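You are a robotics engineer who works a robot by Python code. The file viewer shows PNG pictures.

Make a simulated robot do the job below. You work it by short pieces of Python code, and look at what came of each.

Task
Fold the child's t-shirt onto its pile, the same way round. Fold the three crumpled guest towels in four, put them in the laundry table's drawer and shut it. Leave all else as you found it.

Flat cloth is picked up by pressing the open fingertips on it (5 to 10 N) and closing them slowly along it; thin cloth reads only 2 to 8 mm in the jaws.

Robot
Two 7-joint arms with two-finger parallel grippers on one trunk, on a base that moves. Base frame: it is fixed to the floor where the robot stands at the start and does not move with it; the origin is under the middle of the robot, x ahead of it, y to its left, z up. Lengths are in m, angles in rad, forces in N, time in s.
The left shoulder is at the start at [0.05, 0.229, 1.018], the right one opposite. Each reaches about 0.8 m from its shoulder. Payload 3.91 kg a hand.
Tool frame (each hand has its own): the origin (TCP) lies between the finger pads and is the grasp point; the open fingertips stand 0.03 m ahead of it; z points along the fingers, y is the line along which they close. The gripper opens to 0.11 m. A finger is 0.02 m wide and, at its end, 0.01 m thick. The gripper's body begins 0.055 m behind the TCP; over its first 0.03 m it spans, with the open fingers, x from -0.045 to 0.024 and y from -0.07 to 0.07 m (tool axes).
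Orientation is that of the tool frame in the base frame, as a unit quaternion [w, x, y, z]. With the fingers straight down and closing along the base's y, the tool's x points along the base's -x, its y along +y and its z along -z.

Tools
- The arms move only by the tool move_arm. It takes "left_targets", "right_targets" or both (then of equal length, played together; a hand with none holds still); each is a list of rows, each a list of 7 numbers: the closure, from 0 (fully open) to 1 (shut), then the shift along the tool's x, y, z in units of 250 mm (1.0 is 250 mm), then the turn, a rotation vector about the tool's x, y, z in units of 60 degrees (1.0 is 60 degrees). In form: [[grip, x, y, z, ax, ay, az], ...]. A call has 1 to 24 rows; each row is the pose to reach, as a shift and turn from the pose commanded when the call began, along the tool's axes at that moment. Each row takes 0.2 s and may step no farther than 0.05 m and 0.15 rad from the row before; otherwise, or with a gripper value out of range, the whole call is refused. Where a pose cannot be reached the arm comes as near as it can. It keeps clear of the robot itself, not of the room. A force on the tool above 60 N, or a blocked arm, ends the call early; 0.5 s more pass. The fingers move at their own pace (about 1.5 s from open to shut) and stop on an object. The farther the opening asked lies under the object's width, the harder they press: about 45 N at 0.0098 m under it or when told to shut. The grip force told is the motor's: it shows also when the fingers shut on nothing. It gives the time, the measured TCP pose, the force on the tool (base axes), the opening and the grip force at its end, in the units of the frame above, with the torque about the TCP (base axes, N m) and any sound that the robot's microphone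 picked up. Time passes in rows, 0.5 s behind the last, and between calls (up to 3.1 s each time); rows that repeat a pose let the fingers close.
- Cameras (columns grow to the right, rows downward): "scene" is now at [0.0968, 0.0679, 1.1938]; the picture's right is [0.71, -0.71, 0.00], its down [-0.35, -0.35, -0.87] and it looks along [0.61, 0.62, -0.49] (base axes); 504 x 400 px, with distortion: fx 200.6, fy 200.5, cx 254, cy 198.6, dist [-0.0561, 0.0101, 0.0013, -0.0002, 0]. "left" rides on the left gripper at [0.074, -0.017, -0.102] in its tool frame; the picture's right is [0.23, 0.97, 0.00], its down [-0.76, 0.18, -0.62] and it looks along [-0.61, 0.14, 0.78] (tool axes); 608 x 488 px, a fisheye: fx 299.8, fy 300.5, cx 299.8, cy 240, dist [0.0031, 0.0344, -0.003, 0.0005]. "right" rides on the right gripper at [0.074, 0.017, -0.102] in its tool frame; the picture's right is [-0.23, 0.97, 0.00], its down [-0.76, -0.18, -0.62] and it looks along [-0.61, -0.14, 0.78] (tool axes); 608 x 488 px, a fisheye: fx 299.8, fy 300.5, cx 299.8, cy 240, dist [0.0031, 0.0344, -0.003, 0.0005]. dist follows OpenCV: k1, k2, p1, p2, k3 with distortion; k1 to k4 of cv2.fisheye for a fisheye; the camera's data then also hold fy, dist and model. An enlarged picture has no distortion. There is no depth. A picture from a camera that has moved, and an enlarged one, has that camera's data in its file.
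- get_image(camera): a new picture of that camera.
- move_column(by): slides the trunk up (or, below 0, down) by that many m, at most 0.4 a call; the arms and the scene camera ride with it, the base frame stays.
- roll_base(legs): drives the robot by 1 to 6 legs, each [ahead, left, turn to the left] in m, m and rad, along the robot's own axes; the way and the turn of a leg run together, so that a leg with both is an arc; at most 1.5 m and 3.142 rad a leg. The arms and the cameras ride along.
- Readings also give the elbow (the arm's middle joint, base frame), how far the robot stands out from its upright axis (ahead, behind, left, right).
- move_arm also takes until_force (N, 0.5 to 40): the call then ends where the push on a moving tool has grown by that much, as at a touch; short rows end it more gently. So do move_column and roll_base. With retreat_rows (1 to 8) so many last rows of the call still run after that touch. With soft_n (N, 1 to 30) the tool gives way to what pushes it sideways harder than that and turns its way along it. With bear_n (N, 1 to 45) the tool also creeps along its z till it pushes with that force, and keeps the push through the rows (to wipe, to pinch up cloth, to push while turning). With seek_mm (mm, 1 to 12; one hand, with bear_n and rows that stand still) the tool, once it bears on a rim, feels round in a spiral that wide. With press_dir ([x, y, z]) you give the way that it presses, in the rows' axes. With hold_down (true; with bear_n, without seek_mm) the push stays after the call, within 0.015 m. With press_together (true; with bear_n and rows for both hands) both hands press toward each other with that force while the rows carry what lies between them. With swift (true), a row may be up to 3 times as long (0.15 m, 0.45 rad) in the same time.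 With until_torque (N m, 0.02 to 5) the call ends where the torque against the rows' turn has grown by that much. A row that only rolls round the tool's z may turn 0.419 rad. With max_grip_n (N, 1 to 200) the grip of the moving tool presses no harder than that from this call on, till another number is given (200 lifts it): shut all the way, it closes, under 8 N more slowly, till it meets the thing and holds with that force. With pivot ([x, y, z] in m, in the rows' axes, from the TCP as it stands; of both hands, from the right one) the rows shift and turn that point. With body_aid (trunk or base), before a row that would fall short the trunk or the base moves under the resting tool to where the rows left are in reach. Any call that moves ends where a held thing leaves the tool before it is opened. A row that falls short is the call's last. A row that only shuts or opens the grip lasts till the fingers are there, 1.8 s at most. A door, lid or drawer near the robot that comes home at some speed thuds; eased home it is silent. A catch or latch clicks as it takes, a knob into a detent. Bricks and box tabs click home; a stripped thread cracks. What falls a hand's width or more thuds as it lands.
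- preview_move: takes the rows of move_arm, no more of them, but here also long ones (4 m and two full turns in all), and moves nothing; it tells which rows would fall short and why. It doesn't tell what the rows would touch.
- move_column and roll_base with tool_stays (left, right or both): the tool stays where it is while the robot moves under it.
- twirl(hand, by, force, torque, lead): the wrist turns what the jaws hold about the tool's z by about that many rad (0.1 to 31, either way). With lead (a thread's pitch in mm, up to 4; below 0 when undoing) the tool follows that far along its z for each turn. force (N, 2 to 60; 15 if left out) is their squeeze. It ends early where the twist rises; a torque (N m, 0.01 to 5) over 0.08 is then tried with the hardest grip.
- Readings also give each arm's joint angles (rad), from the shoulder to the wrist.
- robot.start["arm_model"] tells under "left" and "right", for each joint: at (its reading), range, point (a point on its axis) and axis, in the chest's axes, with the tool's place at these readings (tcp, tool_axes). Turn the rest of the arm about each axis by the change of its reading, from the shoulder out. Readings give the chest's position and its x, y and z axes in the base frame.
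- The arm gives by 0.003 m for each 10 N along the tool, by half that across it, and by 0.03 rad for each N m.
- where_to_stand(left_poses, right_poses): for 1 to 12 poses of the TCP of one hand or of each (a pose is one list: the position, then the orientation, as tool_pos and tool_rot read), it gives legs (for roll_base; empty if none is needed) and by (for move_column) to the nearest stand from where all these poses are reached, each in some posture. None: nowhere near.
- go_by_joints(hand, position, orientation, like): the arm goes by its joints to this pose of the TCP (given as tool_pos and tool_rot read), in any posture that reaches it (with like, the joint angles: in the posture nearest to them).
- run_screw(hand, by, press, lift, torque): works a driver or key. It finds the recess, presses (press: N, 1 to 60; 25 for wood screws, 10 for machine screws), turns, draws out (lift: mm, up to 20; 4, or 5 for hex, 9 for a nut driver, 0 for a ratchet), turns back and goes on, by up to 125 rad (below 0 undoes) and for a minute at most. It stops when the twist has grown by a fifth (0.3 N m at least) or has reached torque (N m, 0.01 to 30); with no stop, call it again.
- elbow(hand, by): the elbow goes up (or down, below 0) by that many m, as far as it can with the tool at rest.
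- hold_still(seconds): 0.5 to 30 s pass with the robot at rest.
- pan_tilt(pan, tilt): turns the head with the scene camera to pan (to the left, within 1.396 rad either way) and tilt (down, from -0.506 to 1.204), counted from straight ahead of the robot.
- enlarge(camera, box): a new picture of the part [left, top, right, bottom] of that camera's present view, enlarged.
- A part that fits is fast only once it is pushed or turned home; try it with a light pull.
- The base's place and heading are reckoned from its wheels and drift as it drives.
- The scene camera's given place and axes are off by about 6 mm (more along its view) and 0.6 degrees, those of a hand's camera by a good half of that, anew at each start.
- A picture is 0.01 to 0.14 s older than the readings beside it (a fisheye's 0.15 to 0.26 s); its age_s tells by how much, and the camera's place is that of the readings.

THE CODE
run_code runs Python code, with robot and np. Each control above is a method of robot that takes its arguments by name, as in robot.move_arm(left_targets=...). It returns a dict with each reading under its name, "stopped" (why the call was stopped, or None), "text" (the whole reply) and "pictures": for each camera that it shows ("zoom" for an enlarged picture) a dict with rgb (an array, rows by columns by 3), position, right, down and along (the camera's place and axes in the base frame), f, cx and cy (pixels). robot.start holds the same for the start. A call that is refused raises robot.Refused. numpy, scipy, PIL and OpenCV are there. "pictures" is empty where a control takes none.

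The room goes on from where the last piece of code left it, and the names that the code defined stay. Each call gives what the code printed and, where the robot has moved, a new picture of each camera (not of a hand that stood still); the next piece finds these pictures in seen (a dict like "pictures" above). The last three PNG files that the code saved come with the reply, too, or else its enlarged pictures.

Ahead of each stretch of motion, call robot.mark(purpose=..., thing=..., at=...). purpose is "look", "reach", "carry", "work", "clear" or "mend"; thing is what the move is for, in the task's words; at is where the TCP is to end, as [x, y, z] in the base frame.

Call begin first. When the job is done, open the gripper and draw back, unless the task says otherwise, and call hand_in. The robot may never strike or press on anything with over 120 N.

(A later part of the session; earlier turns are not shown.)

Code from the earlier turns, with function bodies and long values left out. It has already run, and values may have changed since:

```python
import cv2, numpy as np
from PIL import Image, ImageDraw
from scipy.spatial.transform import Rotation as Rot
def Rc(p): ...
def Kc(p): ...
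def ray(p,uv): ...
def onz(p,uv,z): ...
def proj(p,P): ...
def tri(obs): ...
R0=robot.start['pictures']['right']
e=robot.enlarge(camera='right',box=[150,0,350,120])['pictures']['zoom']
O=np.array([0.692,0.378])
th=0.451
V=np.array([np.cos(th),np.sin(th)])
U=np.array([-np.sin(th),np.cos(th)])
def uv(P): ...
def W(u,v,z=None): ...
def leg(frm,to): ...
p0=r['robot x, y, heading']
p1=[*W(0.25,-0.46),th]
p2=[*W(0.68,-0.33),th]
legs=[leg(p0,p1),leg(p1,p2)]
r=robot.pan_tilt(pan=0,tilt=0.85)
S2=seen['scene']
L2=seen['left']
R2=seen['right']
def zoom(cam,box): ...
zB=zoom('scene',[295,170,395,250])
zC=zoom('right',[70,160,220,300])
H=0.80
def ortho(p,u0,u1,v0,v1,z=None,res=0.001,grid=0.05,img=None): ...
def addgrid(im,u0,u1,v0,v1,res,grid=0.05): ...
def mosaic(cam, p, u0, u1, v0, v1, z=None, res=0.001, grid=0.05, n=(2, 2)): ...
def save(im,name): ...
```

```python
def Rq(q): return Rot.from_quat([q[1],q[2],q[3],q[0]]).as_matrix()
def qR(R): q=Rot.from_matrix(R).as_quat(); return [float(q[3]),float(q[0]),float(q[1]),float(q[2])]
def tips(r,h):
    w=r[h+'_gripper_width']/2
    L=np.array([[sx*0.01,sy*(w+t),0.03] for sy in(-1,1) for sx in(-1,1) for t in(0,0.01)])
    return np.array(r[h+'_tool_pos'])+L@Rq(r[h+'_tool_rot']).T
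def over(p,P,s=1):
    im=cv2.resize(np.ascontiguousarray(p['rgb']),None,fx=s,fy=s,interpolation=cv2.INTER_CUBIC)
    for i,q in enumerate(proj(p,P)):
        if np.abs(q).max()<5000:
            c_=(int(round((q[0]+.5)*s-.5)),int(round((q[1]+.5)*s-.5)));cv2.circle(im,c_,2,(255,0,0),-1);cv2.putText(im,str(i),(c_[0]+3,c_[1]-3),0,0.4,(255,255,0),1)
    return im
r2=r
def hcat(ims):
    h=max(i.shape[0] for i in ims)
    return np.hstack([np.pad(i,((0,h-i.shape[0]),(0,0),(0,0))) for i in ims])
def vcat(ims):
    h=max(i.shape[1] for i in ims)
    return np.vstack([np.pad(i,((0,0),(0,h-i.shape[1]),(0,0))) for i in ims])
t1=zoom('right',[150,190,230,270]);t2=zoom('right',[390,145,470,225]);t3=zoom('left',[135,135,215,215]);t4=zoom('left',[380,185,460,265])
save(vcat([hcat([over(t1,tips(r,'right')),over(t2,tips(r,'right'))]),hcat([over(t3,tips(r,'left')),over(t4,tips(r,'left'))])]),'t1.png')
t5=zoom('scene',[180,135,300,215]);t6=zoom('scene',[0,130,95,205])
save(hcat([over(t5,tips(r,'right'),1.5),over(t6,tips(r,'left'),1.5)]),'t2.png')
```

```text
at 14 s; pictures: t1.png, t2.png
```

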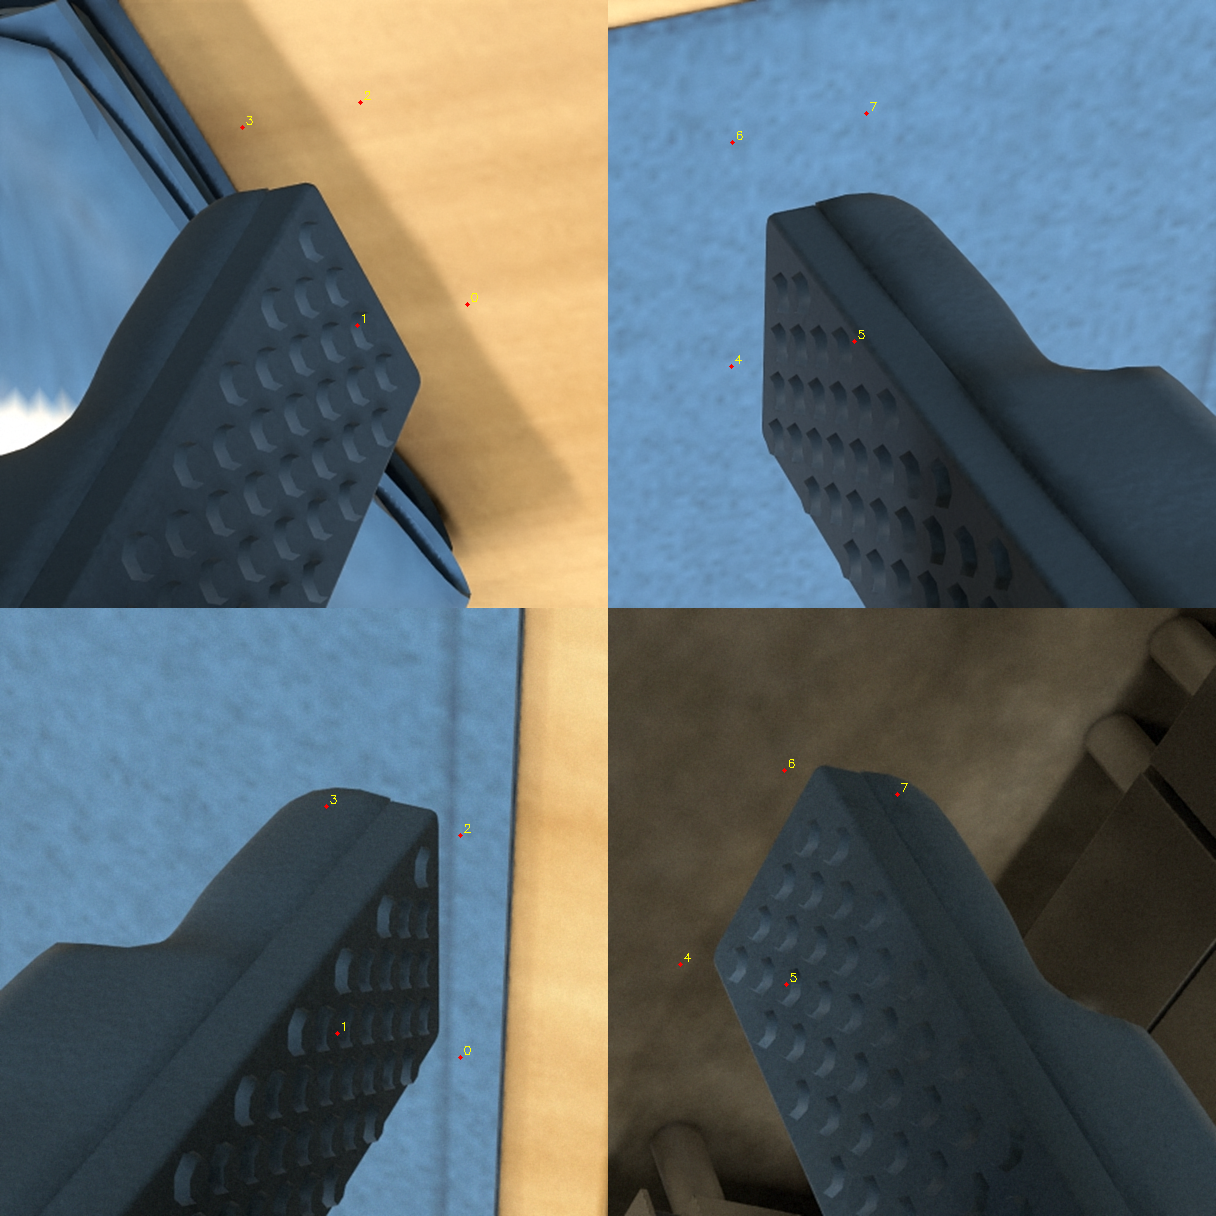

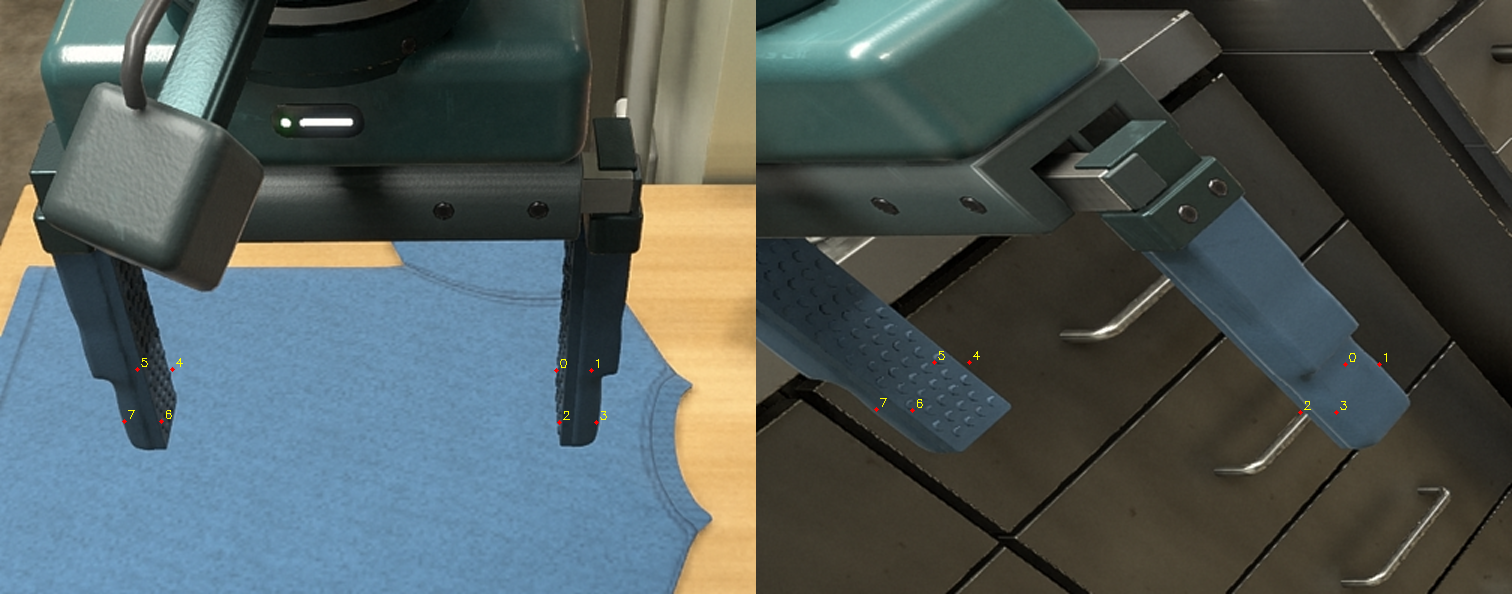

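```python
from scipy.optimize import least_squares
def o2w(x,y): return W(1.1-x*0.001,0.62-y*0.001,0.80)
def dcam(p,P): d=(np.array(P)-p['position'])@Rc(p); return d/np.linalg.norm(d)
def dpix(p,q): return ray(p,q)[0]@Rc(p)
obs=[] # cam, pic pose, point name, dir in camera, sigma(rad), snapshot
def addo(cam,p,name,d,s,snap): obs.append((cam,np.array(p['position']),Rc(p),name,d,s,snap))
for cam,p,D in [('scene',S2,dict(FL=(86,593),hn=(113,495),hf=(120,169),an=(369,501),si=(355,536),so=(445,595),cn=(559,392),cf=(562,286),af=(379,171),BL=(98,78),FR=(1101,610))),
 ('right',R2,dict(FL=(67,578),hn=(96,476),an=(366,486),si=(351,522),so=(444,586),cn=(566,374),cf=(570,264),af=(380,140),FR=(1112,611))),
 ('left',L2,dict(FL=(74,589),hn=(108,491),hf=(121,153),an=(376,502),si=(357,539),so=(450,599),cf=(574,285)))]:
    for n,q in D.items(): addo(cam,p,n,dcam(p,o2w(*q)),0.0025,0)
tipobs=[('right',t1,'right',(1,-1),(313,181)),('right',t1,'right',(-1,-1),(423,381)),('right',t2,'right',(1,1),(160,216)),('right',t2,'right',(-1,1),(154,437)),
('left',t3,'left',(1,-1),(438,203)),('left',t3,'left',(-1,-1),(438,432)),('left',t4,'left',(1,1),(211,156)),('left',t4,'left',(-1,1),(105,349)),
('scene',t5,'right',(1,1),(166/1.5,449/1.5)),('scene',t5,'right',(-1,1),(177/1.5,397/1.5)),('scene',t5,'right',(1,-1),(560/1.5,446/1.5)),
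('scene',t6,'left',(-1,1),(256/1.5,406/1.5)),('scene',t6,'left',(1,1),(206/1.5,451/1.5))]
names=sorted(set(o[3] for o in obs))
X0={n:None for n in names}
for o in obs:
    dd=o[2]@o[4];X0[o[3]]=o[1]+dd*(0.8-o[1][2])/dd[2]
cams=['scene','left','right']
def unpack(x):
    C={c:(x[6*i:6*i+3],x[6*i+3:6*i+6]) for i,c in enumerate(cams)}
    T={'left':(x[18:21],x[21:24]),'right':(x[24:27],x[27:30])}
    return C,T,x[30],x[31:34],{n:x[34+2*i:36+2*i] for i,n in enumerate(names)}
def campose(cam,pos,R,C,T):
    pos=pos+R@C[cam][0];R=R@Rot.from_rotvec(C[cam][1]).as_matrix()
    if cam!='scene':
        tp=np.array(r2[cam+'_tool_pos']);Q=Rot.from_rotvec(T[cam][1]).as_matrix()
        pos=tp+T[cam][0]+Q@(pos-tp);R=Q@R
    return pos,R
def res(x):
    C,T,h,fg,X=unpack(x);out=[]
    for cam,pos,R,n,d_,s,snap in obs:
        pos,R=campose(cam,pos,R,C,T);P=np.r_[X[n],h+(0 if n[0] in 'FB' else 0.002)]
        e_=(P-pos)@R;out+=list((e_/np.linalg.norm(e_)-d_)/s)
    for cam,p,hd,sg,q in tipobs:
        pos,R=campose(cam,np.array(p['position']),Rc(p),C,T)
        P=np.array(r2[hd+'_tool_pos'])+T[hd][0]+Rot.from_rotvec(T[hd][1]).as_matrix()@Rq(r2[hd+'_tool_rot'])@np.array([sg[0]*(0.01+fg[0]),sg[1]*(0.055+fg[1]),0.03+fg[2]])
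        e_=(P-pos)@R;out+=list((e_/np.linalg.norm(e_)-dpix(p,q))/0.002)
    out+=list(C['scene'][0]/[.004,.004,.007])+list(C['scene'][1]/0.008)
    for c in('left','right'): out+=list(C[c][0]/[.003,.003,.004])+list(C[c][1]/0.005)+list(T[c][0]/0.0025)+list(T[c][1]/0.005)
    out+=list(fg/[0.0007,0.0005,0.001])
    a_=X['FR']-X['FL'];b_=X['BL']-X['FL'];out.append(a_@b_/np.linalg.norm(a_)/np.linalg.norm(b_)/0.004)
    return np.array(out)
x0=np.r_[np.zeros(30),0.8,np.zeros(3),np.concatenate([X0[n][:2] for n in names])]
sol=least_squares(res,x0,x_scale=0.003)
C,T,h,fg,X=unpack(sol.x);print(sol.cost*2,len(sol.fun));print(C,T,h,fg,sep='\n')
print('sd h',np.sqrt(np.linalg.inv(sol.jac.T@sol.jac)[30,30]))
for n in names: print(n,X[n],uv([X[n]]))
print(np.abs(sol.fun).max(), np.round(sol.fun,1))
```

```text
29.0821091485568 154
{'scene': (array([ 0.0001, -0.0045, -0.0073]), array([ 0.0038, -0.0036,  0.0111])), 'left': (array([-0.001 ,  0.0005,  0.0046]), array([-0.0007,  0.0027, -0.0019])), 'right': (array([ 0.0007, -0.0061,  0.0064]), array([ 0.0033,  0.0003, -0.0057]))}
{'left': (array([ 0.0009, -0.0003, -0.0012]), array([-0.0001, -0.0004,  0.0052])), 'right': (array([-0.0016,  0.    , -0.0007]), array([-0.001 ,  0.0019, -0.0017]))}
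0.8027277216326242
[-0.0003  0.0004 -0.0006]
sd h 0.004008270484741798
BL [0.7566 1.5318] [[1.0103 0.561 ]]
FL [0.2766 1.3164] [[1.0256 0.0351]]
FR [0.6952 0.3849] [[0.0049 0.0059]]
af [0.7878 1.2273] [[0.7226 0.4564]]
an [0.4829 1.0927] [[0.7344 0.1234]]
cf [0.761  1.0105] [[0.5392 0.3378]]
cn [0.6643 0.9673] [[0.5425 0.2319]]
hf [0.6795 1.4662] [[0.9848 0.4631]]
hn [0.3773 1.3308] [[0.9947 0.1321]]
si [0.4446 1.091 ] [[0.7496 0.0881]]
so [0.4298 0.9834] [[0.6591 0.0279]]
2.0188399127676724 [-0.6 -0.6 -0.1  0.1  0.2  0.   0.5  0.4  0.2  0.4 -0.   0.  -0.1 -0.
  0.  -0.1 -0.3  0.1  0.2 -0.4 -0.   0.   0.1  0.   0.2  0.4  0.1 -0.2
 -0.1 -0.1 -0.2  0.3  0.1  0.5  0.6 -0.  -0.3 -0.2  0.2 -0.5 -0.2 -0.
  0.  -0.7 -0.3  0.   0.3  0.2  0.1 -0.3  0.   0.1 -0.1  0.   0.2  0.3
 -0.1 -0.1  0.3 -0.2 -0.6 -0.5 -0.6  0.3  0.2  0.2  0.3  0.1  0.1  0.8
 -0.1  0.9 -0.5  0.8  0.1  0.1 -0.6 -0.5 -0.2  0.3 -0.2  0.1  0.2  0.1
  0.3  0.2  0.1 -0.3 -0.5 -0.   0.  -0.  -0.  -0.1  0.3  0.   0.2 -0.5
 -0.   0.1 -0.1 -0.  -0.3  0.4  0.1  0.1 -0.2  0.  -0.2  0.5 -0.   0.2
 -0.4 -0.  -0.  -0.2 -0.  -0.2  0.2 -0.3  0.  -1.1 -1.   0.5 -0.4  1.4
 -0.3  0.2  1.1 -0.1  0.5 -0.4  0.4 -0.1 -0.5 -0.  -0.1  1.   0.2 -2.
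  1.6  0.7  0.1 -1.1 -0.6  0.  -0.3 -0.2  0.4 -0.3 -0.4  0.9 -0.6  0.1]
at 14 s; pictures: none, as the robot has not moved
```

```python
CAL={k:(v[0].copy(),v[1].copy()) for k,v in C.items()}
def fix(p,cam):
    if p.get('fixed'): return p
    q=dict(p);R=Rc(p);q['position']=np.array(p['position'])+R@CAL[cam][0];R=R@Rot.from_rotvec(CAL[cam][1]).as_matrix()
    q['right'],q['down'],q['along']=R.T;q['fixed']=True;q['cam']=cam;return q
def zoom(cam,box): return fix(robot.enlarge(camera=cam,box=[int(x) for x in box])['pictures']['zoom'],cam)
def pic(cam): return fix(robot.get_image(camera=cam)['pictures'][cam],cam)
H=0.803;O=X['FR'].copy();dd=X['FL']-X['FR'];th=float(np.arctan2(-dd[0],dd[1]))
V=np.array([np.cos(th),np.sin(th)]);U=np.array([-np.sin(th),np.cos(th)]);print(th)
for n in names: print(n,uv([X[n]]))
def uvz(P): P=np.array(P).reshape(-1,3); return np.c_[uv(P),P[:,2]]
zBf=fix(zB,'scene');zCf=fix(zC,'right')
for n,q1,q2 in [('collarL',(239,338),(296,171)),('collarR',(389,322),(145,226)),('shR',(428,278),(118,284)),('shL',(160,305),(391,195)),('backL',(79,96),(577,441)),('lowcollarL',(232,360),(310,148)),('lowcollarR',(382,350),(157,196)),('lowhemL',(156,342),(407,155))]:
    P,e_=tri([(zBf,q1),(zCf,q2)]);print(n,uvz(P),np.round(e_,4))
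print(uvz(onz(zBf,[[293,77]],0.84)))
print('robot',uv([r['robot x, y, heading'][:2]]))
for hd in('left','right'): print(hd,uvz(r[hd+'_tool_pos']))
import inspect
print([m for m in dir(robot) if not m.startswith('_')])
Lf=fix(L2,'left');print('cab',uvz(onz(Lf,[[455,192],[440,212],[490,122]],0)))
```

```text
0.42236608381538954
BL [[1.0209 0.5261]]
FL [[ 1.0212 -0.    ]]
FR [[0. 0.]]
af [[0.7304 0.4297]]
an [[0.7326 0.0965]]
cf [[0.5436 0.3165]]
cn [[0.5439 0.2105]]
hf [[0.9926 0.4289]]
hn [[0.993  0.0978]]
si [[0.7467 0.0609]]
so [[0.6546 0.0032]]
collarL [[0.4065 0.0801 0.828 ]] [0.001 0.001]
collarR [[0.3059 0.094  0.8256]] [0.0009 0.0009]
shR [[0.2757 0.1199 0.8362]] [0.0001 0.0001]
shL [[0.4555 0.0971 0.84  ]] [0.0015 0.0015]
backL [[0.472  0.2909 0.8304]] [0.0003 0.0003]
lowcollarL [[0.404  0.0776 0.8049]] [0.0014 0.0014]
lowcollarR [[0.3028 0.0871 0.8028]] [0.0015 0.0015]
lowhemL [[0.4473 0.0948 0.7972]] [0.0014 0.0014]
[[0.3065 0.3024 0.84  ]]
robot [[ 0.6711 -0.3453]]
left [[1.1137 0.0498 1.1217]]
right [[0.7077 0.0066 1.1387]]
['Refused', 'start']
cab [[2.0233 0.4376 0.    ]
 [2.0019 0.5705 0.    ]
 [2.0164 0.0437 0.    ]]
at 14 s; pictures: none, as the robot has not moved
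```

```python
AM=robot.start['arm_model']
def fk(hd,q,r_=None):
    m=AM[hd];Tm=np.eye(4);pts=[]
    for i in range(7):
        pts.append((Tm@np.r_[m['point'][i],1])[:3])
        ax=np.array(m['axis'][i]);ax=ax/np.linalg.norm(ax);R=Rot.from_rotvec(ax*(q[i]-m['at'][i])).as_matrix();p=np.array(m['point'][i])
        A=np.eye(4);A[:3,:3]=R;A[:3,3]=p-R@p;Tm=Tm@A
    return (Tm@np.r_[m['tcp'],1])[:3],Tm[:3,:3]@np.array(m['tool_axes']).T,np.array(pts)
for hd in AM:
    P=np.array(AM[hd]['point']);print(np.linalg.norm(P[3]-P[1]),np.linalg.norm(P[5]-P[3]),np.linalg.norm(P[5]-AM[hd]['tcp']))
def TB(): return np.array([[V[0],U[0],0],[V[1],U[1],0],[0,0,1]])  # table axes (v,u,z) in base
def ori(yaw=0,tilt=0,tdir=0):
    # yaw (deg, CCW) 0: closing along u, camera toward the robot. tilt (deg): fingers lean toward direction tdir (deg; 0=+v, 90=+u)
    R=Rot.from_euler('z',yaw,degrees=True).as_matrix()@np.diag([-1.,1,-1])
    t=np.radians(tdir);ax=np.array([np.sin(t),-np.cos(t),0])
    return TB()@Rot.from_rotvec(ax*np.radians(tilt)).as_matrix()@R
def tip(u,v,dz,R):  # TCP so that the middle between the fingertips is at u,v,H+dz
    return W(u,v,H+dz)-0.03*R[:,2]
def cur(hd): return np.array(r[hd+'_tool_pos']),Rq(r[hd+'_tool_rot'])
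def tipnow(hd):
    p,R=cur(hd);x=uvz(p+0.03*R[:,2])[0];x[2]-=H;return x
G={'left':0.0,'right':0.0}
def gw(w): return float(np.clip(1-w/0.11,0,1))
def rows(hd,poses):
    p0,R0=cur(hd);out=[]
    for p,R,g in poses:
        out.append([float(g),*((R0.T@(p-p0))/0.25).tolist(),*(Rot.from_matrix(R0.T@R).as_rotvec()/np.radians(60)).tolist()])
    return out
def prev(**kw):
    a={hd+'_targets':rows(hd,[(p,R,0) for p,R in kw[hd]]) for hd in kw}
    print(robot.preview_move(**a)['text'])
RL=ori(-90);RR=ori(90)
print(RL.T@TB())
prev(left=[(tip(0.978,0.12,0.05,RL),RL),(tip(0.978,0.12,0,RL),RL),(tip(0.978,0.24,0,RL),RL)],right=[(tip(0.66,0.03,0.05,RR),RR),(tip(0.66,0.03,0,RR),RR),(tip(0.66,0.33,0,RR),RR)])
R_=ori(0)
for x in (0.25,0.2,0.15,0.1):
    print(x);prev(right=[(tip(0.67,-0.345+0.33,0.02,R_),R_),(tip(0.67,-0.345+x,0.02,R_),R_)])
```

```text
0.31065279654302164 0.3007536699692956 0.1900017105186161
0.3106696155081794 0.30069248410959665 0.19000473678306024
[[-0.  1.  0.]
 [ 1.  0.  0.]
 [ 0.  0. -1.]]
left hand would fall short: row 1, 2, 3 (row 1: joint 1, 2 at its end (1 is at the shoulder); short by 0.004 m and 0.017 rad; another posture of the arm reaches the last pose; with body_aid the robot looks for a place from which the rows are in reach)
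right hand would fall short: row 1, 2, 3 (row 1: joint 7 at its end (1 is at the shoulder); short by 0.018 m and 0.105 rad; no clear posture reaches the last pose from here; it does with the base 0.1 m ahead and 0.0 to the left and the trunk moved by -0.15; with body_aid the robot looks for a place from which the rows are in reach)
0.25
every row is in reach
0.2
right hand would fall short: row 2 (row 2: the arm would meet the robot's body; short by 0.009 m and 0.0 rad; no clear posture reaches the last pose from here; it does with the base -0.071 m ahead and 0.071 to the left; it does with the tool turned by [-0.244, 0.087, 0.0] rad about the base axes; with body_aid the robot looks for a place from which the rows are in reach)
0.15
right hand would fall short: row 2 (row 2: the arm would meet the robot's body; short by 0.059 m and 0.0 rad; no clear posture reaches the last pose from here; it does with the base -0.071 m ahead and 0.071 to the left; it does with the tool turned by [-0.209, 0.471, 0.0] rad about the base axes; with body_aid the robot looks for a place from which the rows are in reach)
0.1
right hand would fall short: row 2 (row 2: the arm would meet the robot's body; short by 0.109 m and 0.0 rad; no clear posture reaches the last pose from here; it does with the base -0.141 m ahead and 0.141 to the left; with body_aid the robot looks for a place from which the rows are in reach)
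at 14 s; pictures: scene
```

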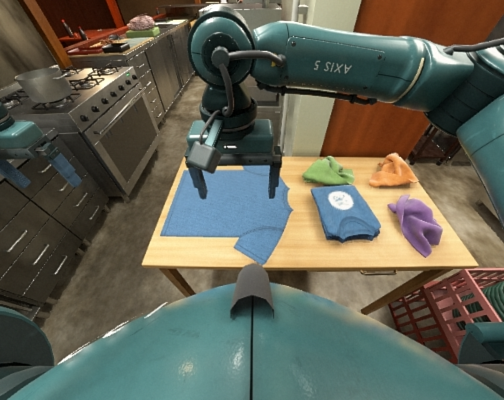

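```python
def chest(u=None,v=None,z=None,hd=None):
    if u is None: return np.array(r['chest position']),np.array(r['chest axes']).T
    a=th+(hd or 0);return W(u,v,z),Rot.from_euler('z',a).as_matrix()
def ik(hd,p,R,ch,q0,wq=0.003):
    pc=ch[1].T@(p-ch[0]);Rr=ch[1].T@R;rg=np.array(AM[hd]['range'])
    def f(q):
        a,b,_=fk(hd,q);return np.r_[a-pc,0.2*Rot.from_matrix(b@Rr.T).as_rotvec(),wq*(q-q0)]
    s=least_squares(f,np.clip(q0,rg[:,0]+.06,rg[:,1]-.06),bounds=(rg[:,0]+.05,rg[:,1]-.05))
    return s.x,np.linalg.norm(s.fun[:6]),fk(hd,s.x)[2][3]
QN=np.array([0.7,0.7,-0.6,1.2,1.2,-1.3,0.0])
for hd in('left','right'):
    print(hd,fk(hd,QN))
for zc in(1.217,1.12):
  ch=chest(0.80,-0.22,zc);print('z',zc)
  for hd,yaw,pts in[('left',-90,[(0.978,0.12),(0.978,0.24),(0.978,0.405)]),('right',90,[(0.66,0.03),(0.66,0.33),(0.66,0.42)])]:
    for pt in pts:
        R=ori(yaw);print(hd,pt,ik(hd,tip(*pt,0,R),R,ch,QN))
```

```text
left (array([ 0.5631,  0.3184, -0.3541]), array([[-0.9575,  0.1682,  0.2343],
       [ 0.079 ,  0.9342, -0.3479],
       [-0.2773, -0.3146, -0.9078]]), array([[ 0.05  ,  0.1646,  0.    ],
       [ 0.05  ,  0.229 ,  0.    ],
       [ 0.0959,  0.2889, -0.0544],
       [ 0.2201,  0.4201, -0.1763],
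       [ 0.3176,  0.419 , -0.1866],
       [ 0.5186,  0.3845, -0.1816],
       [ 0.5315,  0.3654, -0.2316]]))
right (array([ 0.5631, -0.3183, -0.3542]), array([[-0.9576, -0.168 ,  0.2341],
       [-0.0788,  0.9342,  0.348 ],
       [-0.2772,  0.3148, -0.9078]]), array([[ 0.05  , -0.1646,  0.    ],
       [ 0.05  , -0.229 ,  0.    ],
       [ 0.0958, -0.289 , -0.0544],
       [ 0.22  , -0.4201, -0.1762],
       [ 0.3175, -0.419 , -0.1867],
       [ 0.5186, -0.3844, -0.1817],
       [ 0.5315, -0.3654, -0.2316]]))
z 1.217
left (0.978, 0.12) (array([ 0.605 ,  0.7934, -1.1237,  2.043 ,  0.8733, -1.5815, -0.4787]), np.float64(4.786839698060269e-05), array([ 0.1881,  0.4374, -0.1844]))
left (0.978, 0.24) (array([ 0.8026,  0.6024, -1.1003,  1.5868,  0.9608, -1.5552, -0.7321]), np.float64(3.5209333259859895e-05), array([ 0.2473,  0.39  , -0.1779]))
left (0.978, 0.405) (array([ 1.1547,  0.0568, -1.0011,  0.3397,  0.9317, -1.3444, -1.3357]), np.float64(0.0006792825643971952), array([ 0.3384,  0.2298, -0.1156]))
right (0.66, 0.03) (array([ 0.4998,  0.7626, -1.2491,  2.2749,  0.7061, -1.6587, -0.2294]), np.float64(7.562125953791503e-05), array([ 0.1693, -0.4295, -0.2052]))
right (0.66, 0.33) (array([ 0.9713,  0.3163, -1.1121,  1.0817,  0.9609, -1.5023, -0.9177]), np.float64(7.748948817444998e-05), array([ 0.3029, -0.3084, -0.1621]))
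right (0.66, 0.42) (array([ 1.2085, -0.0838, -0.968 ,  0.1443,  0.8958, -1.2579, -1.3596]), np.float64(0.011979896855442264), array([ 0.3416, -0.1867, -0.0984]))
z 1.12
left (0.978, 0.12) (array([ 0.7528,  0.8159, -1.0096,  2.209 ,  1.0871, -1.8017, -0.3911]), np.float64(4.699498428989036e-05), array([ 0.2114,  0.4432, -0.1567]))
left (0.978, 0.24) (array([ 0.9306,  0.6403, -1.0202,  1.7381,  1.0909, -1.7657, -0.6624]), np.float64(3.660429097120289e-05), array([ 0.2638,  0.4006, -0.1461]))
left (0.978, 0.405) (array([ 1.2225,  0.2174, -1.0272,  0.7196,  1.0026, -1.5986, -1.1711]), np.float64(0.00019195151433364666), array([ 0.3415,  0.2792, -0.0948]))
right (0.66, 0.03) (array([ 0.6871,  0.7429, -1.1376,  2.4633,  0.995 , -1.8901, -0.0879]), np.float64(0.0010284224359810945), array([ 0.2091, -0.4254, -0.1807]))
right (0.66, 0.33) (array([ 1.0905,  0.3752, -1.0647,  1.257 ,  1.0464, -1.7063, -0.8404]), np.float64(6.249502708653945e-05), array([ 0.316 , -0.3264, -0.1276]))
right (0.66, 0.42) (array([ 1.2912,  0.0364, -1.0092,  0.4429,  0.9598, -1.5358, -1.2345]), np.float64(0.0004355063415617781), array([ 0.3513, -0.2234, -0.0754]))
at 14 s; pictures: none, as the robot has not moved
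```

```python
ef=fix(e,'right')
def ony(p,q,y):
    d_=ray(p,q);o=p['position'];return o+d_*((y-o[1])/d_[:,1])[:,None]
print(ony(ef,[[220,192]],-0.125),ony(ef,[[220,192]],-0.11),ony(ef,[[220,192]],-0.14))
print(ray(ef,[[170,203],[272,181],[505,106],[220,192]]),ef['position'])
for zk in(0.35,0.4,0.45,0.5): print(zk,onz(ef,[[170,203],[272,181],[505,106],[607,66]],zk).round(3).tolist(), onz(fix(R0,'right'),[[170,42],[218,31]],zk-0.1).round(3).tolist())
Rf=fix(R2,'right')
print('leg',uvz(onz(Rf,[[373,53]],0)),uvz(onz(Lf,[[272,45]],0)),uvz(onz(Lf,[[247,149]],0)),uvz(onz(Rf,[[148,109]],0)))
k1=zoom('right',[170,0,450,130])
```

```text
[[ 0.1845 -0.125   0.5242]] [[ 0.1927 -0.11    0.5858]] [[ 0.1762 -0.14    0.4626]]
[[-0.1309 -0.2859 -0.9493]
 [-0.1264 -0.1801 -0.9755]
 [-0.1279  0.0715 -0.9892]
 [-0.129  -0.2346 -0.9635]] [0.2792 0.0472 1.2311]
0.35 [[0.158, -0.218, 0.35], [0.165, -0.116, 0.35], [0.165, 0.111, 0.35], [0.161, 0.204, 0.35]] [[0.197, -0.267, 0.25], [0.214, -0.14, 0.25]]
0.4 [[0.165, -0.203, 0.4], [0.171, -0.106, 0.4], [0.172, 0.107, 0.4], [0.168, 0.195, 0.4]] [[0.202, -0.247, 0.3], [0.218, -0.128, 0.3]]
0.45 [[0.171, -0.188, 0.45], [0.178, -0.097, 0.45], [0.178, 0.104, 0.45], [0.174, 0.186, 0.45]] [[0.207, -0.227, 0.35], [0.222, -0.116, 0.35]]
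0.5 [[0.178, -0.173, 0.5], [0.184, -0.088, 0.5], [0.185, 0.1, 0.5], [0.181, 0.177, 0.5]] [[0.213, -0.207, 0.4], [0.226, -0.104, 0.4]]
leg [[0.9919 0.0455 0.    ]] [[1.0052 0.0407 0.    ]] [[0.9914 0.4946 0.    ]] [[0.0245 0.0469 0.    ]]
at 14 s; pictures: 040_zoom.png
```

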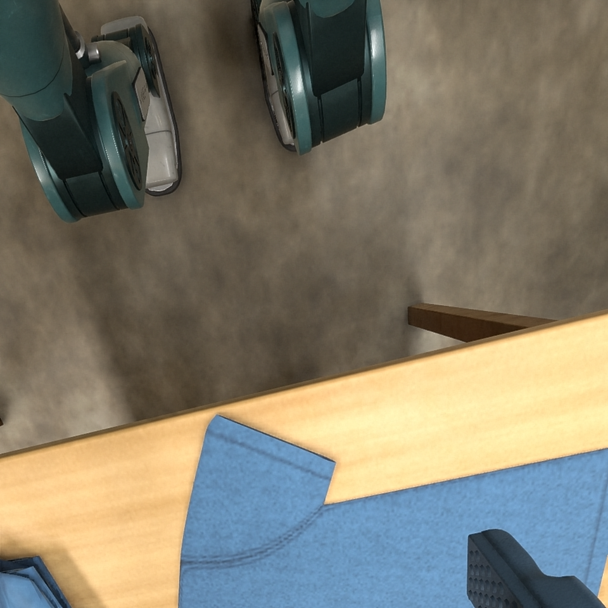

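```python
def brief(r_=None):
    r_=r_ or r
    s='t=%.1f stopped=%s'%(r_['t'],r_['stopped'])
    for hd in('left','right'):
        s+='\n %s tip(u,v,dz)=%s F=%s w=%.4f gf=%s q=%s'%(hd,np.round(tipnow(hd),4).tolist(),r_[hd+'_wrist_force'],r_[hd+'_gripper_width'],r_[hd+'_finger_force'],np.round(r_[hd+'_joint angles'],2).tolist())
    print(s)
    known=('t:','left_','right_','trunk travel','robot x','stands out','chest ','head pan')
    for l in r_['text'].split('\n'):
        if not l.startswith(known): print('  >',l)
def drive(u,v,hd=0,**kw):
    global r
    r=robot.roll_base(legs=[leg(r['robot x, y, heading'],[*W(u,v),th+hd])],**kw)
    print('robot',uv([r['robot x, y, heading'][:2]]),r['robot x, y, heading'][2]-th,r['stopped'])
robot.mark(purpose='reach',thing="child's t-shirt",at=tip(0.66,0.035,0.10,RR).tolist())
drive(0.78,-0.215)
r=robot.move_column(by=-0.05)
ch=chest()
pl=tip(0.975,0.12,0.10,RL);pr=tip(0.66,0.04,0.10,RR)
ql=ik('left',pl,RL,ch,np.array([0.8,0.9,-1.0,2.0,1.2,-1.5,-0.4]));qr=ik('right',pr,RR,ch,np.array([0.8,0.9,-1.0,2.0,1.2,-1.5,-0.4]))
print(ql,qr);brief()
```

```text
robot [[ 0.7799 -0.2191]] 0.001633916184610451 None
(array([ 0.9362,  0.9087, -1.0352,  2.2765,  1.2871, -1.8163, -0.3427]), np.float64(2.2988824566696926e-05), array([ 0.2204,  0.463 , -0.1128])) (array([ 0.9333,  0.6516, -1.166 ,  2.4633,  1.2429, -1.9415,  0.079 ]), np.float64(0.0028235607581757476), array([ 0.2617, -0.4024, -0.147 ]))
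t=17.0 stopped=None
 left tip(u,v,dz)=[1.2165, 0.1872, 0.2396] F=[0.4, -0.5, -0.2] w=0.1099 gf=0.1 q=[-0.33, 2.01, 0.31, 1.76, 1.96, -1.44, 0.3]
 right tip(u,v,dz)=[0.8109, 0.1373, 0.256] F=[0.1, 0.5, 0.0] w=0.1099 gf=0.1 q=[1.78, 0.19, -1.43, 1.79, -1.33, 1.7, -1.51]
at 17 s; pictures: scene, right, left
```

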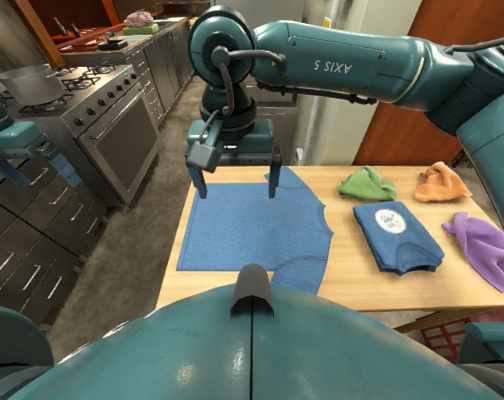

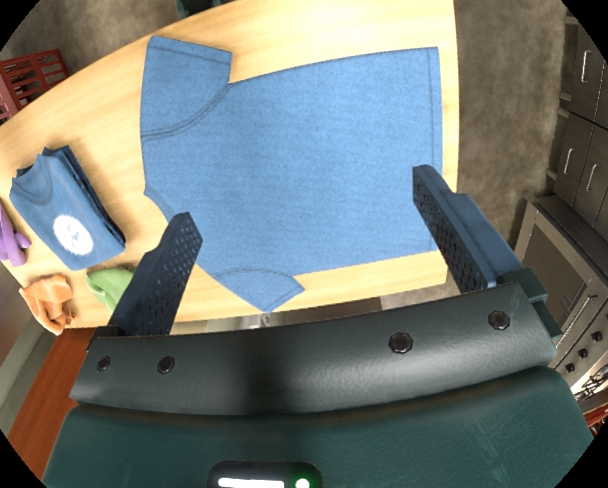

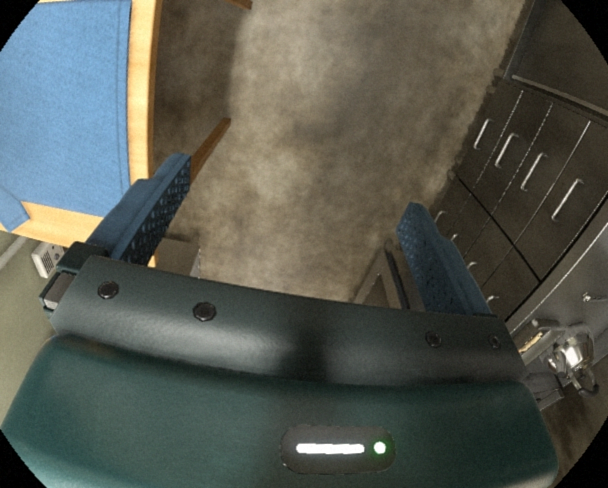

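```python
def upd():
    return {c:fix(p,c) for c,p in seen.items() if c in CAL}
P=upd();S3,L3,R3=P['scene'],P['left'],P['right']
save(hcat([mosaic('scene',S3,0.45,1.06,-0.04,0.58),mosaic('right',R3,0.45,1.06,-0.04,0.58)]),'o1.png')
pl=tip(0.975,0.12,0.07,RL);pr=tip(0.66,0.045,0.07,RR)
ql=ik('left',pl,RL,ch,np.array([0.8,0.9,-1.0,2.0,1.2,-1.5,-0.4]));qr=ik('right',pr,RR,ch,np.array([0.9,1.0,-1.0,2.0,1.2,-1.5,-0.4]))
print(ql,qr)
robot.mark(purpose='reach',thing="child's t-shirt",at=pr.tolist())
r=robot.go_by_joints(hand='right',position=pr.tolist(),orientation=qR(RR),like=qr[0].tolist());brief()
robot.mark(purpose='reach',thing="child's t-shirt",at=pl.tolist())
r=robot.go_by_joints(hand='left',position=pl.tolist(),orientation=qR(RL),like=ql[0].tolist());brief()
```

```text
(array([ 0.8734,  0.9122, -1.0749,  2.2537,  1.1996, -1.7562, -0.3704]), np.float64(1.9043260514901552e-05), array([ 0.2122,  0.4634, -0.1234])) (array([ 0.8908,  0.6883, -1.2415,  2.4351,  1.1267, -1.8621,  0.0236]), np.float64(6.182047808781803e-05), array([ 0.2496, -0.4113, -0.1531]))
t=22.0 stopped=None
 left tip(u,v,dz)=[1.2165, 0.1871, 0.2389] F=[0.4, 0.1, -0.1] w=0.1099 gf=0.1 q=[-0.33, 2.01, 0.31, 1.76, 1.97, -1.44, 0.3]
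 right tip(u,v,dz)=[0.66, 0.0451, 0.0702] F=[0.1, 0.1, 0.1] w=0.1099 gf=0.0 q=[0.89, 0.69, -1.24, 2.44, 1.13, -1.86, 0.02]
t=24.9 stopped=None
 left tip(u,v,dz)=[0.9749, 0.1202, 0.0699] F=[0.0, 0.0, -0.1] w=0.1099 gf=0.0 q=[0.87, 0.91, -1.07, 2.26, 1.19, -1.77, -0.37]
 right tip(u,v,dz)=[0.6605, 0.0456, 0.07] F=[-0.1, 0.6, 0.3] w=0.1099 gf=0.0 q=[0.89, 0.69, -1.24, 2.44, 1.13, -1.86, 0.02]
at 25 s; pictures: scene, right, left, o1.png
```

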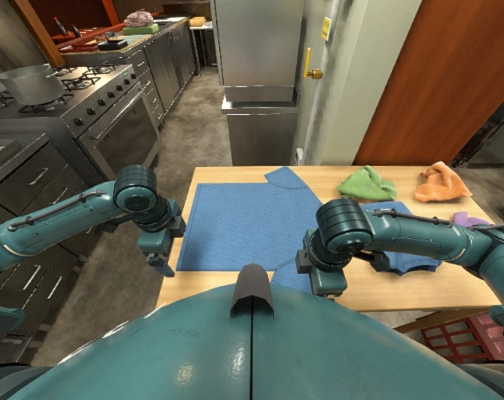

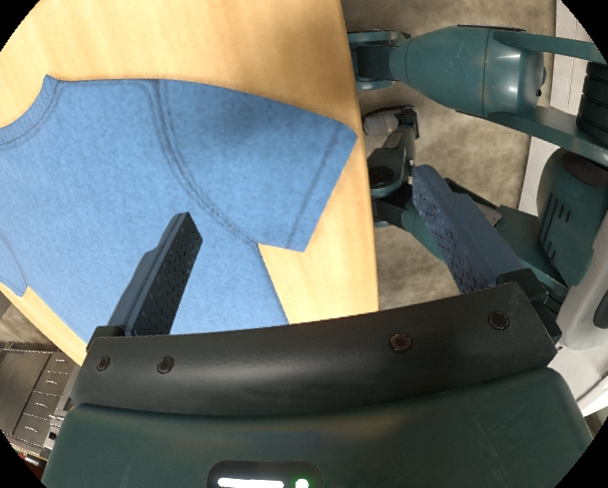

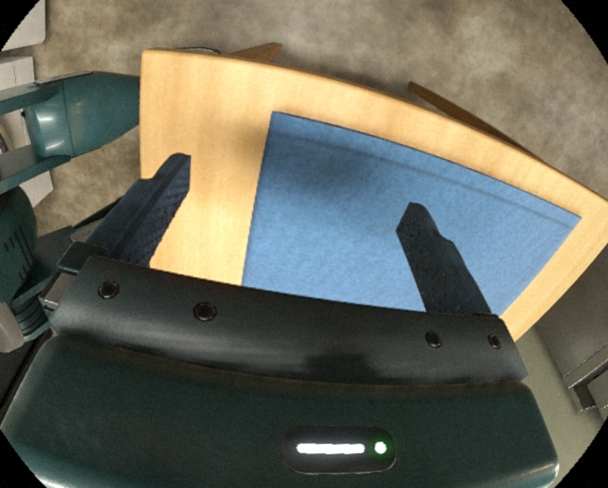

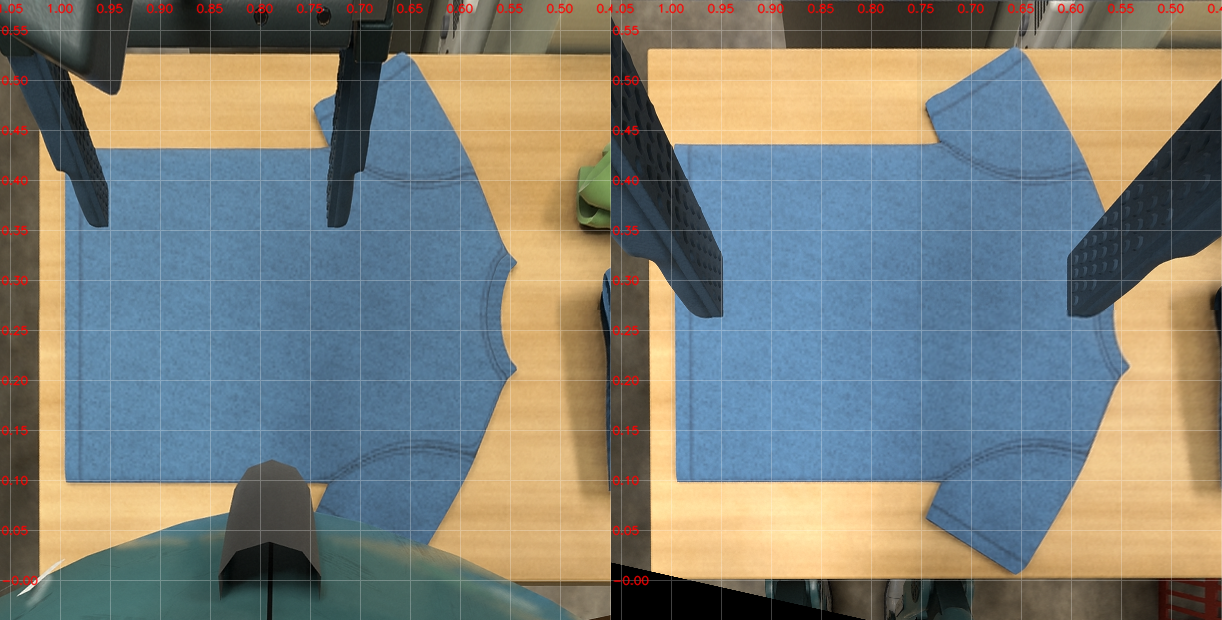

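```python
from scipy.spatial.transform import Slerp
from scipy.interpolate import CubicSpline, PchipInterpolator
def ease(n):
    t=np.arange(1,n+1)/n; return 0.5*t+0.5*(3*t*t-2*t**3)
def path(hd,keys,n,g0=None,start=None,ez=True):
    # keys: list of (tip uvdz, R, grip); smooth curve from the present pose through the keys, n rows
    t0,R0=(tipnow(hd),cur(hd)[1]) if start is None else start
    Tp=np.array([t0]+[np.array(k[0],float) for k in keys]);Rs=Rot.from_matrix([R0]+[k[1] for k in keys]);gs=[G[hd] if g0 is None else g0]+[k[2] for k in keys]
    seg=np.array([max(np.linalg.norm(Tp[i+1]-Tp[i]),(Rs[i].inv()*Rs[i+1]).magnitude()*0.3,1e-3) for i in range(len(keys))])
    s=np.r_[0,np.cumsum(seg)];s/=s[-1];tt=ease(n) if ez else np.arange(1,n+1)/n
    tt=np.clip(tt,0,1)
    Pp=PchipInterpolator(s,Tp)(tt);Rr=Slerp(s,Rs)(tt).as_matrix();gg=np.interp(tt,s,gs)
    return [(tip(*Pp[i],Rr[i]),Rr[i],gg[i]) for i in range(n)]
def play(left=None,right=None,quiet=False,**kw):
    global r
    a={}
    for hd,ps in(('left',left),('right',right)):
        if ps is not None: a[hd+'_targets']=rows(hd,ps)
    r=robot.move_arm(**a,**kw)
    for hd,ps in(('left',left),('right',right)):
        if ps is not None: G[hd]=ps[-1][2]
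    if not quiet: brief()
    return r
def check(left=None,right=None):
    a={hd+'_targets':rows(hd,ps) for hd,ps in(('left',left),('right',right)) if ps is not None}
    t=robot.preview_move(**a)['text'];print(t);return 'fall short' not in t
def pinch_rows(hd,shift=(0,0),nb=6,nc=8,nh=2):
    p,R=cur(hd);g=G[hd];sh=np.r_[shift[0]*U+shift[1]*V,0]
    return [(p,R,g)]*nb+[(p+sh*(i+1)/nc,R,g+(1-g)*(i+1)/nc) for i in range(nc)]+[(p+sh,R,1.0)]*nh
P=upd()
save(hcat([mosaic('left',P['left'],0.90,1.04,0.04,0.2,res=0.0003,grid=0.01,n=(1,1),z=H+0.003),mosaic('right',P['right'],0.60,0.76,-0.02,0.14,res=0.0003,grid=0.01,n=(1,1),z=H+0.003)]),'o1.png')
```

```text
at 25 s; pictures: o1.png
```

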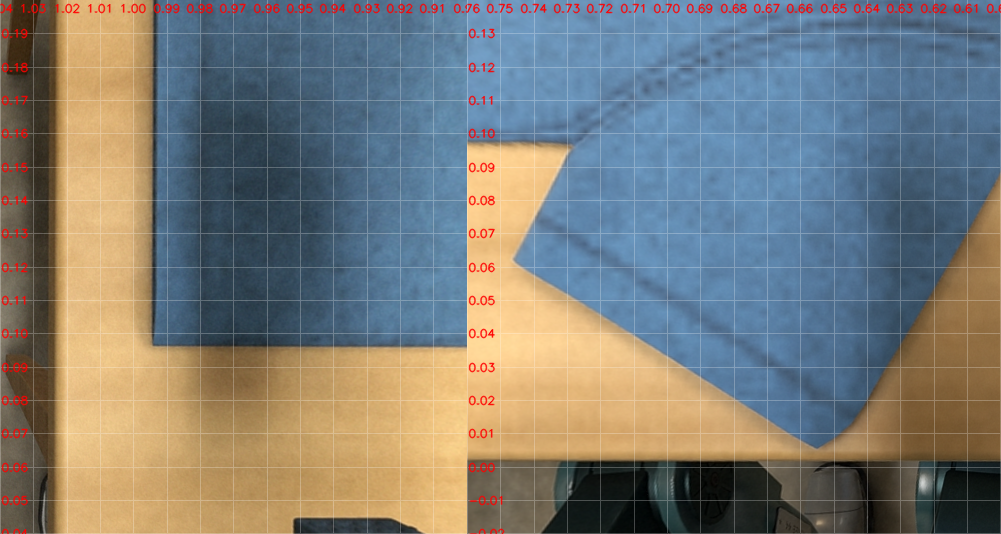

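```python
robot.mark(purpose='reach',thing="child's t-shirt",at=tip(0.979,0.120,0.0,RL).tolist())
play(left=path('left',[((0.979,0.120,0.012),RL,gw(0.032))],7),right=path('right',[((0.657,0.040,0.012),RR,gw(0.04))],7))
robot.mark(purpose='work',thing="child's t-shirt",at=tip(0.979,0.130,0.0,RL).tolist())
play(left=pinch_rows('left',(0,0.008),nb=9),right=pinch_rows('right',(0,0.010),nb=9),bear_n=7)
```

```text
t=26.7 stopped=None
 left tip(u,v,dz)=[0.9792, 0.1201, 0.012] F=[0.1, 0.0, -0.3] w=0.0318 gf=0.1 q=[0.76, 0.92, -1.14, 2.18, 1.06, -1.63, -0.43]
 right tip(u,v,dz)=[0.6565, 0.0395, 0.0122] F=[-0.1, 0.4, 0.4] w=0.0399 gf=0.0 q=[0.84, 0.74, -1.41, 2.37, 0.96, -1.7, -0.02]
  > left joints allow a turn about the tool's z of: [2.618, -3.665]
  > right joints allow a turn about the tool's z of: [3.316, -3.491]
t=30.6 stopped=None
 left tip(u,v,dz)=[0.9784, 0.1274, 0.0002] F=[-1.1, -0.7, 6.2] w=0.0046 gf=9.8 q=[0.75, 0.9, -1.15, 2.13, 1.04, -1.61, -0.46]
 right tip(u,v,dz)=[0.6569, 0.0486, 0.0005] F=[-1.6, -1.9, 9.8] w=0.0028 gf=45.1 q=[0.83, 0.74, -1.41, 2.33, 0.94, -1.67, -0.05]
  > left joints allow a turn about the tool's z of: [2.618, -3.84]
  > right joints allow a turn about the tool's z of: [3.316, -3.491]
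at 31 s; pictures: scene, right, left
```

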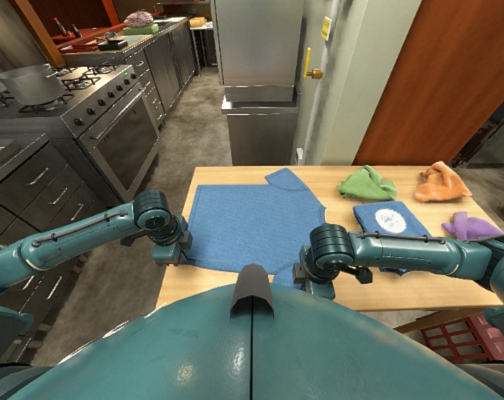

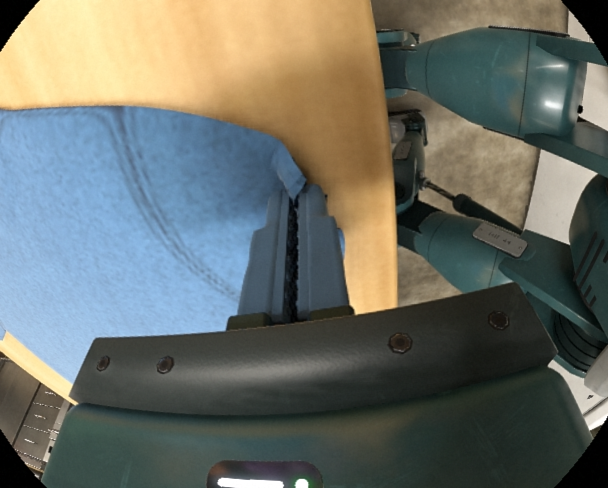

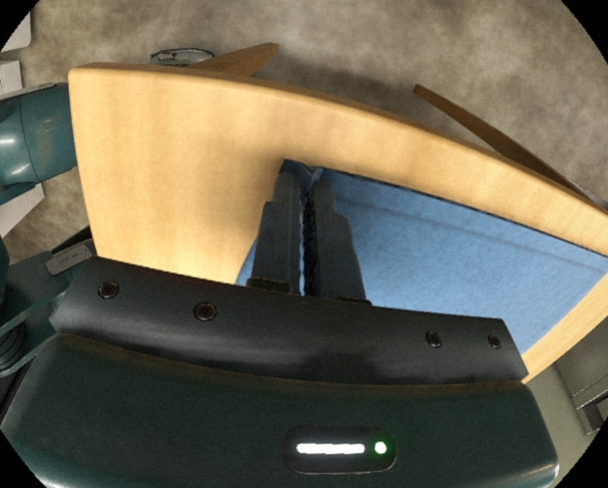

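```python
P=upd()
a=zoom('left',[245,130,365,250]);b=zoom('right',[240,125,360,245])
save(hcat([a['rgb'],b['rgb']]),'o2.png')
save(mosaic('scene',P['scene'],0.45,1.06,-0.04,0.58),'o1.png')
print(robot.get_image(camera='left')['text'])
```

```text
taken
at 32 s; pictures: o2.png, o1.png
```

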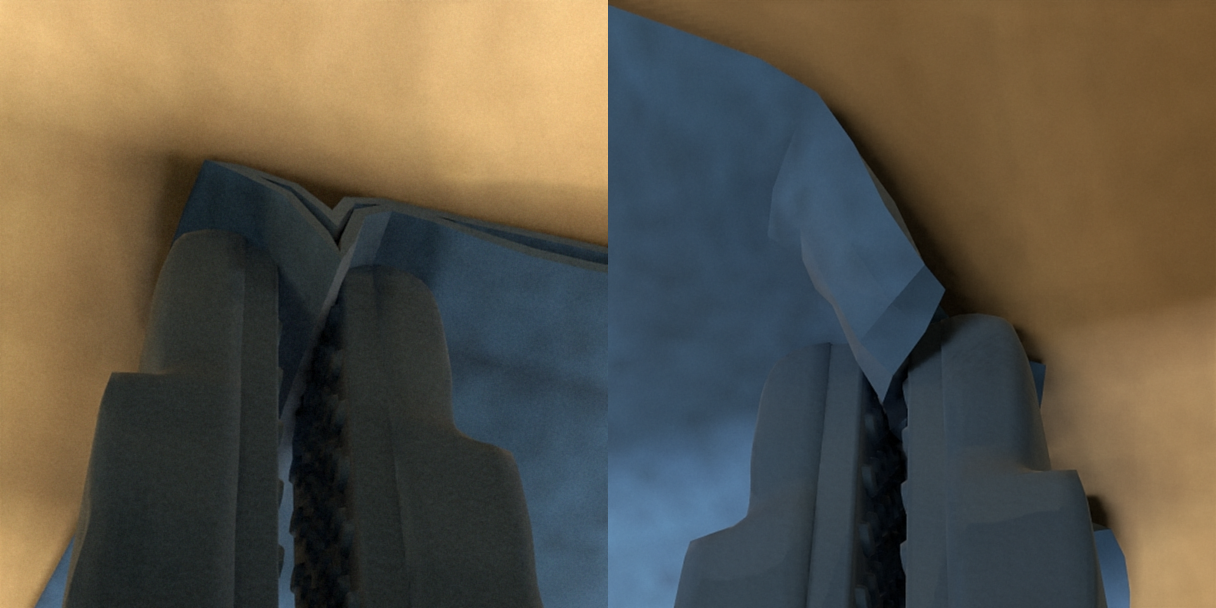

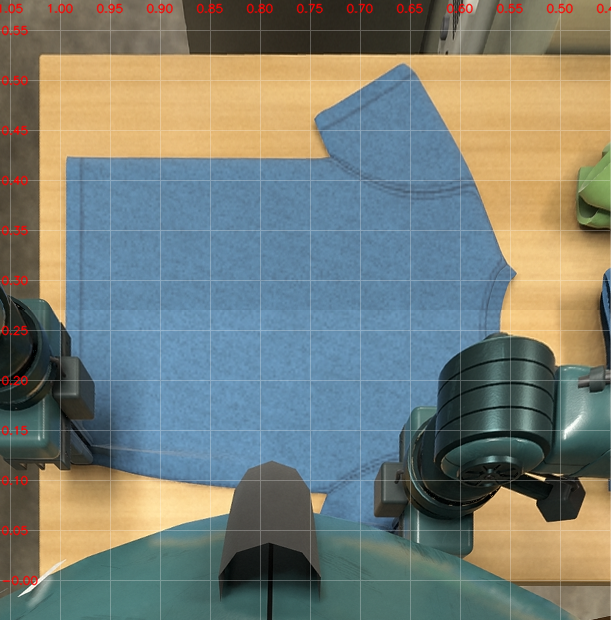

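```python
def arc(hd,end,hgt,Rfun,n,grip=1.0):
    s=tipnow(hd);e_=np.array(end,float);out=[]
    for t in ease(n):
        a_=np.pi*t;k=(1-np.cos(a_))/2
        p=s+(e_-s)*k;p[2]=s[2]+(e_[2]-s[2])*t+hgt*np.sin(a_);R=Rfun(t)
        out.append((tip(*p,R),R,grip))
    return out
A=arc('left',(0.978,0.208,0.016),0.030,lambda t:ori(-90,25*t,180),18)
B=arc('right',(0.657,0.283,0.018),0.085,lambda t:ori(90,25*t,180),18)
if check(A,B):
    robot.mark(purpose='work',thing="child's t-shirt",at=B[-1][0].tolist())
    play(A,B)
```

```text
every row is in reach
t=35.7 stopped=None
 left tip(u,v,dz)=[0.9785, 0.208, 0.0138] F=[0.4, 0.0, -0.1] w=0.0046 gf=9.6 q=[1.06, 0.6, -1.25, 1.4, 1.46, -1.83, -0.79]
 right tip(u,v,dz)=[0.6573, 0.2835, 0.015] F=[0.2, 0.7, 0.5] w=0.0024 gf=44.7 q=[1.22, 0.22, -1.37, 0.85, 1.48, -1.79, -0.95]
  > left joints allow a turn about the tool's z of: [2.094, -3.84]
  > right joints allow a turn about the tool's z of: [4.014, -1.92]
at 36 s; pictures: scene, right, left
```

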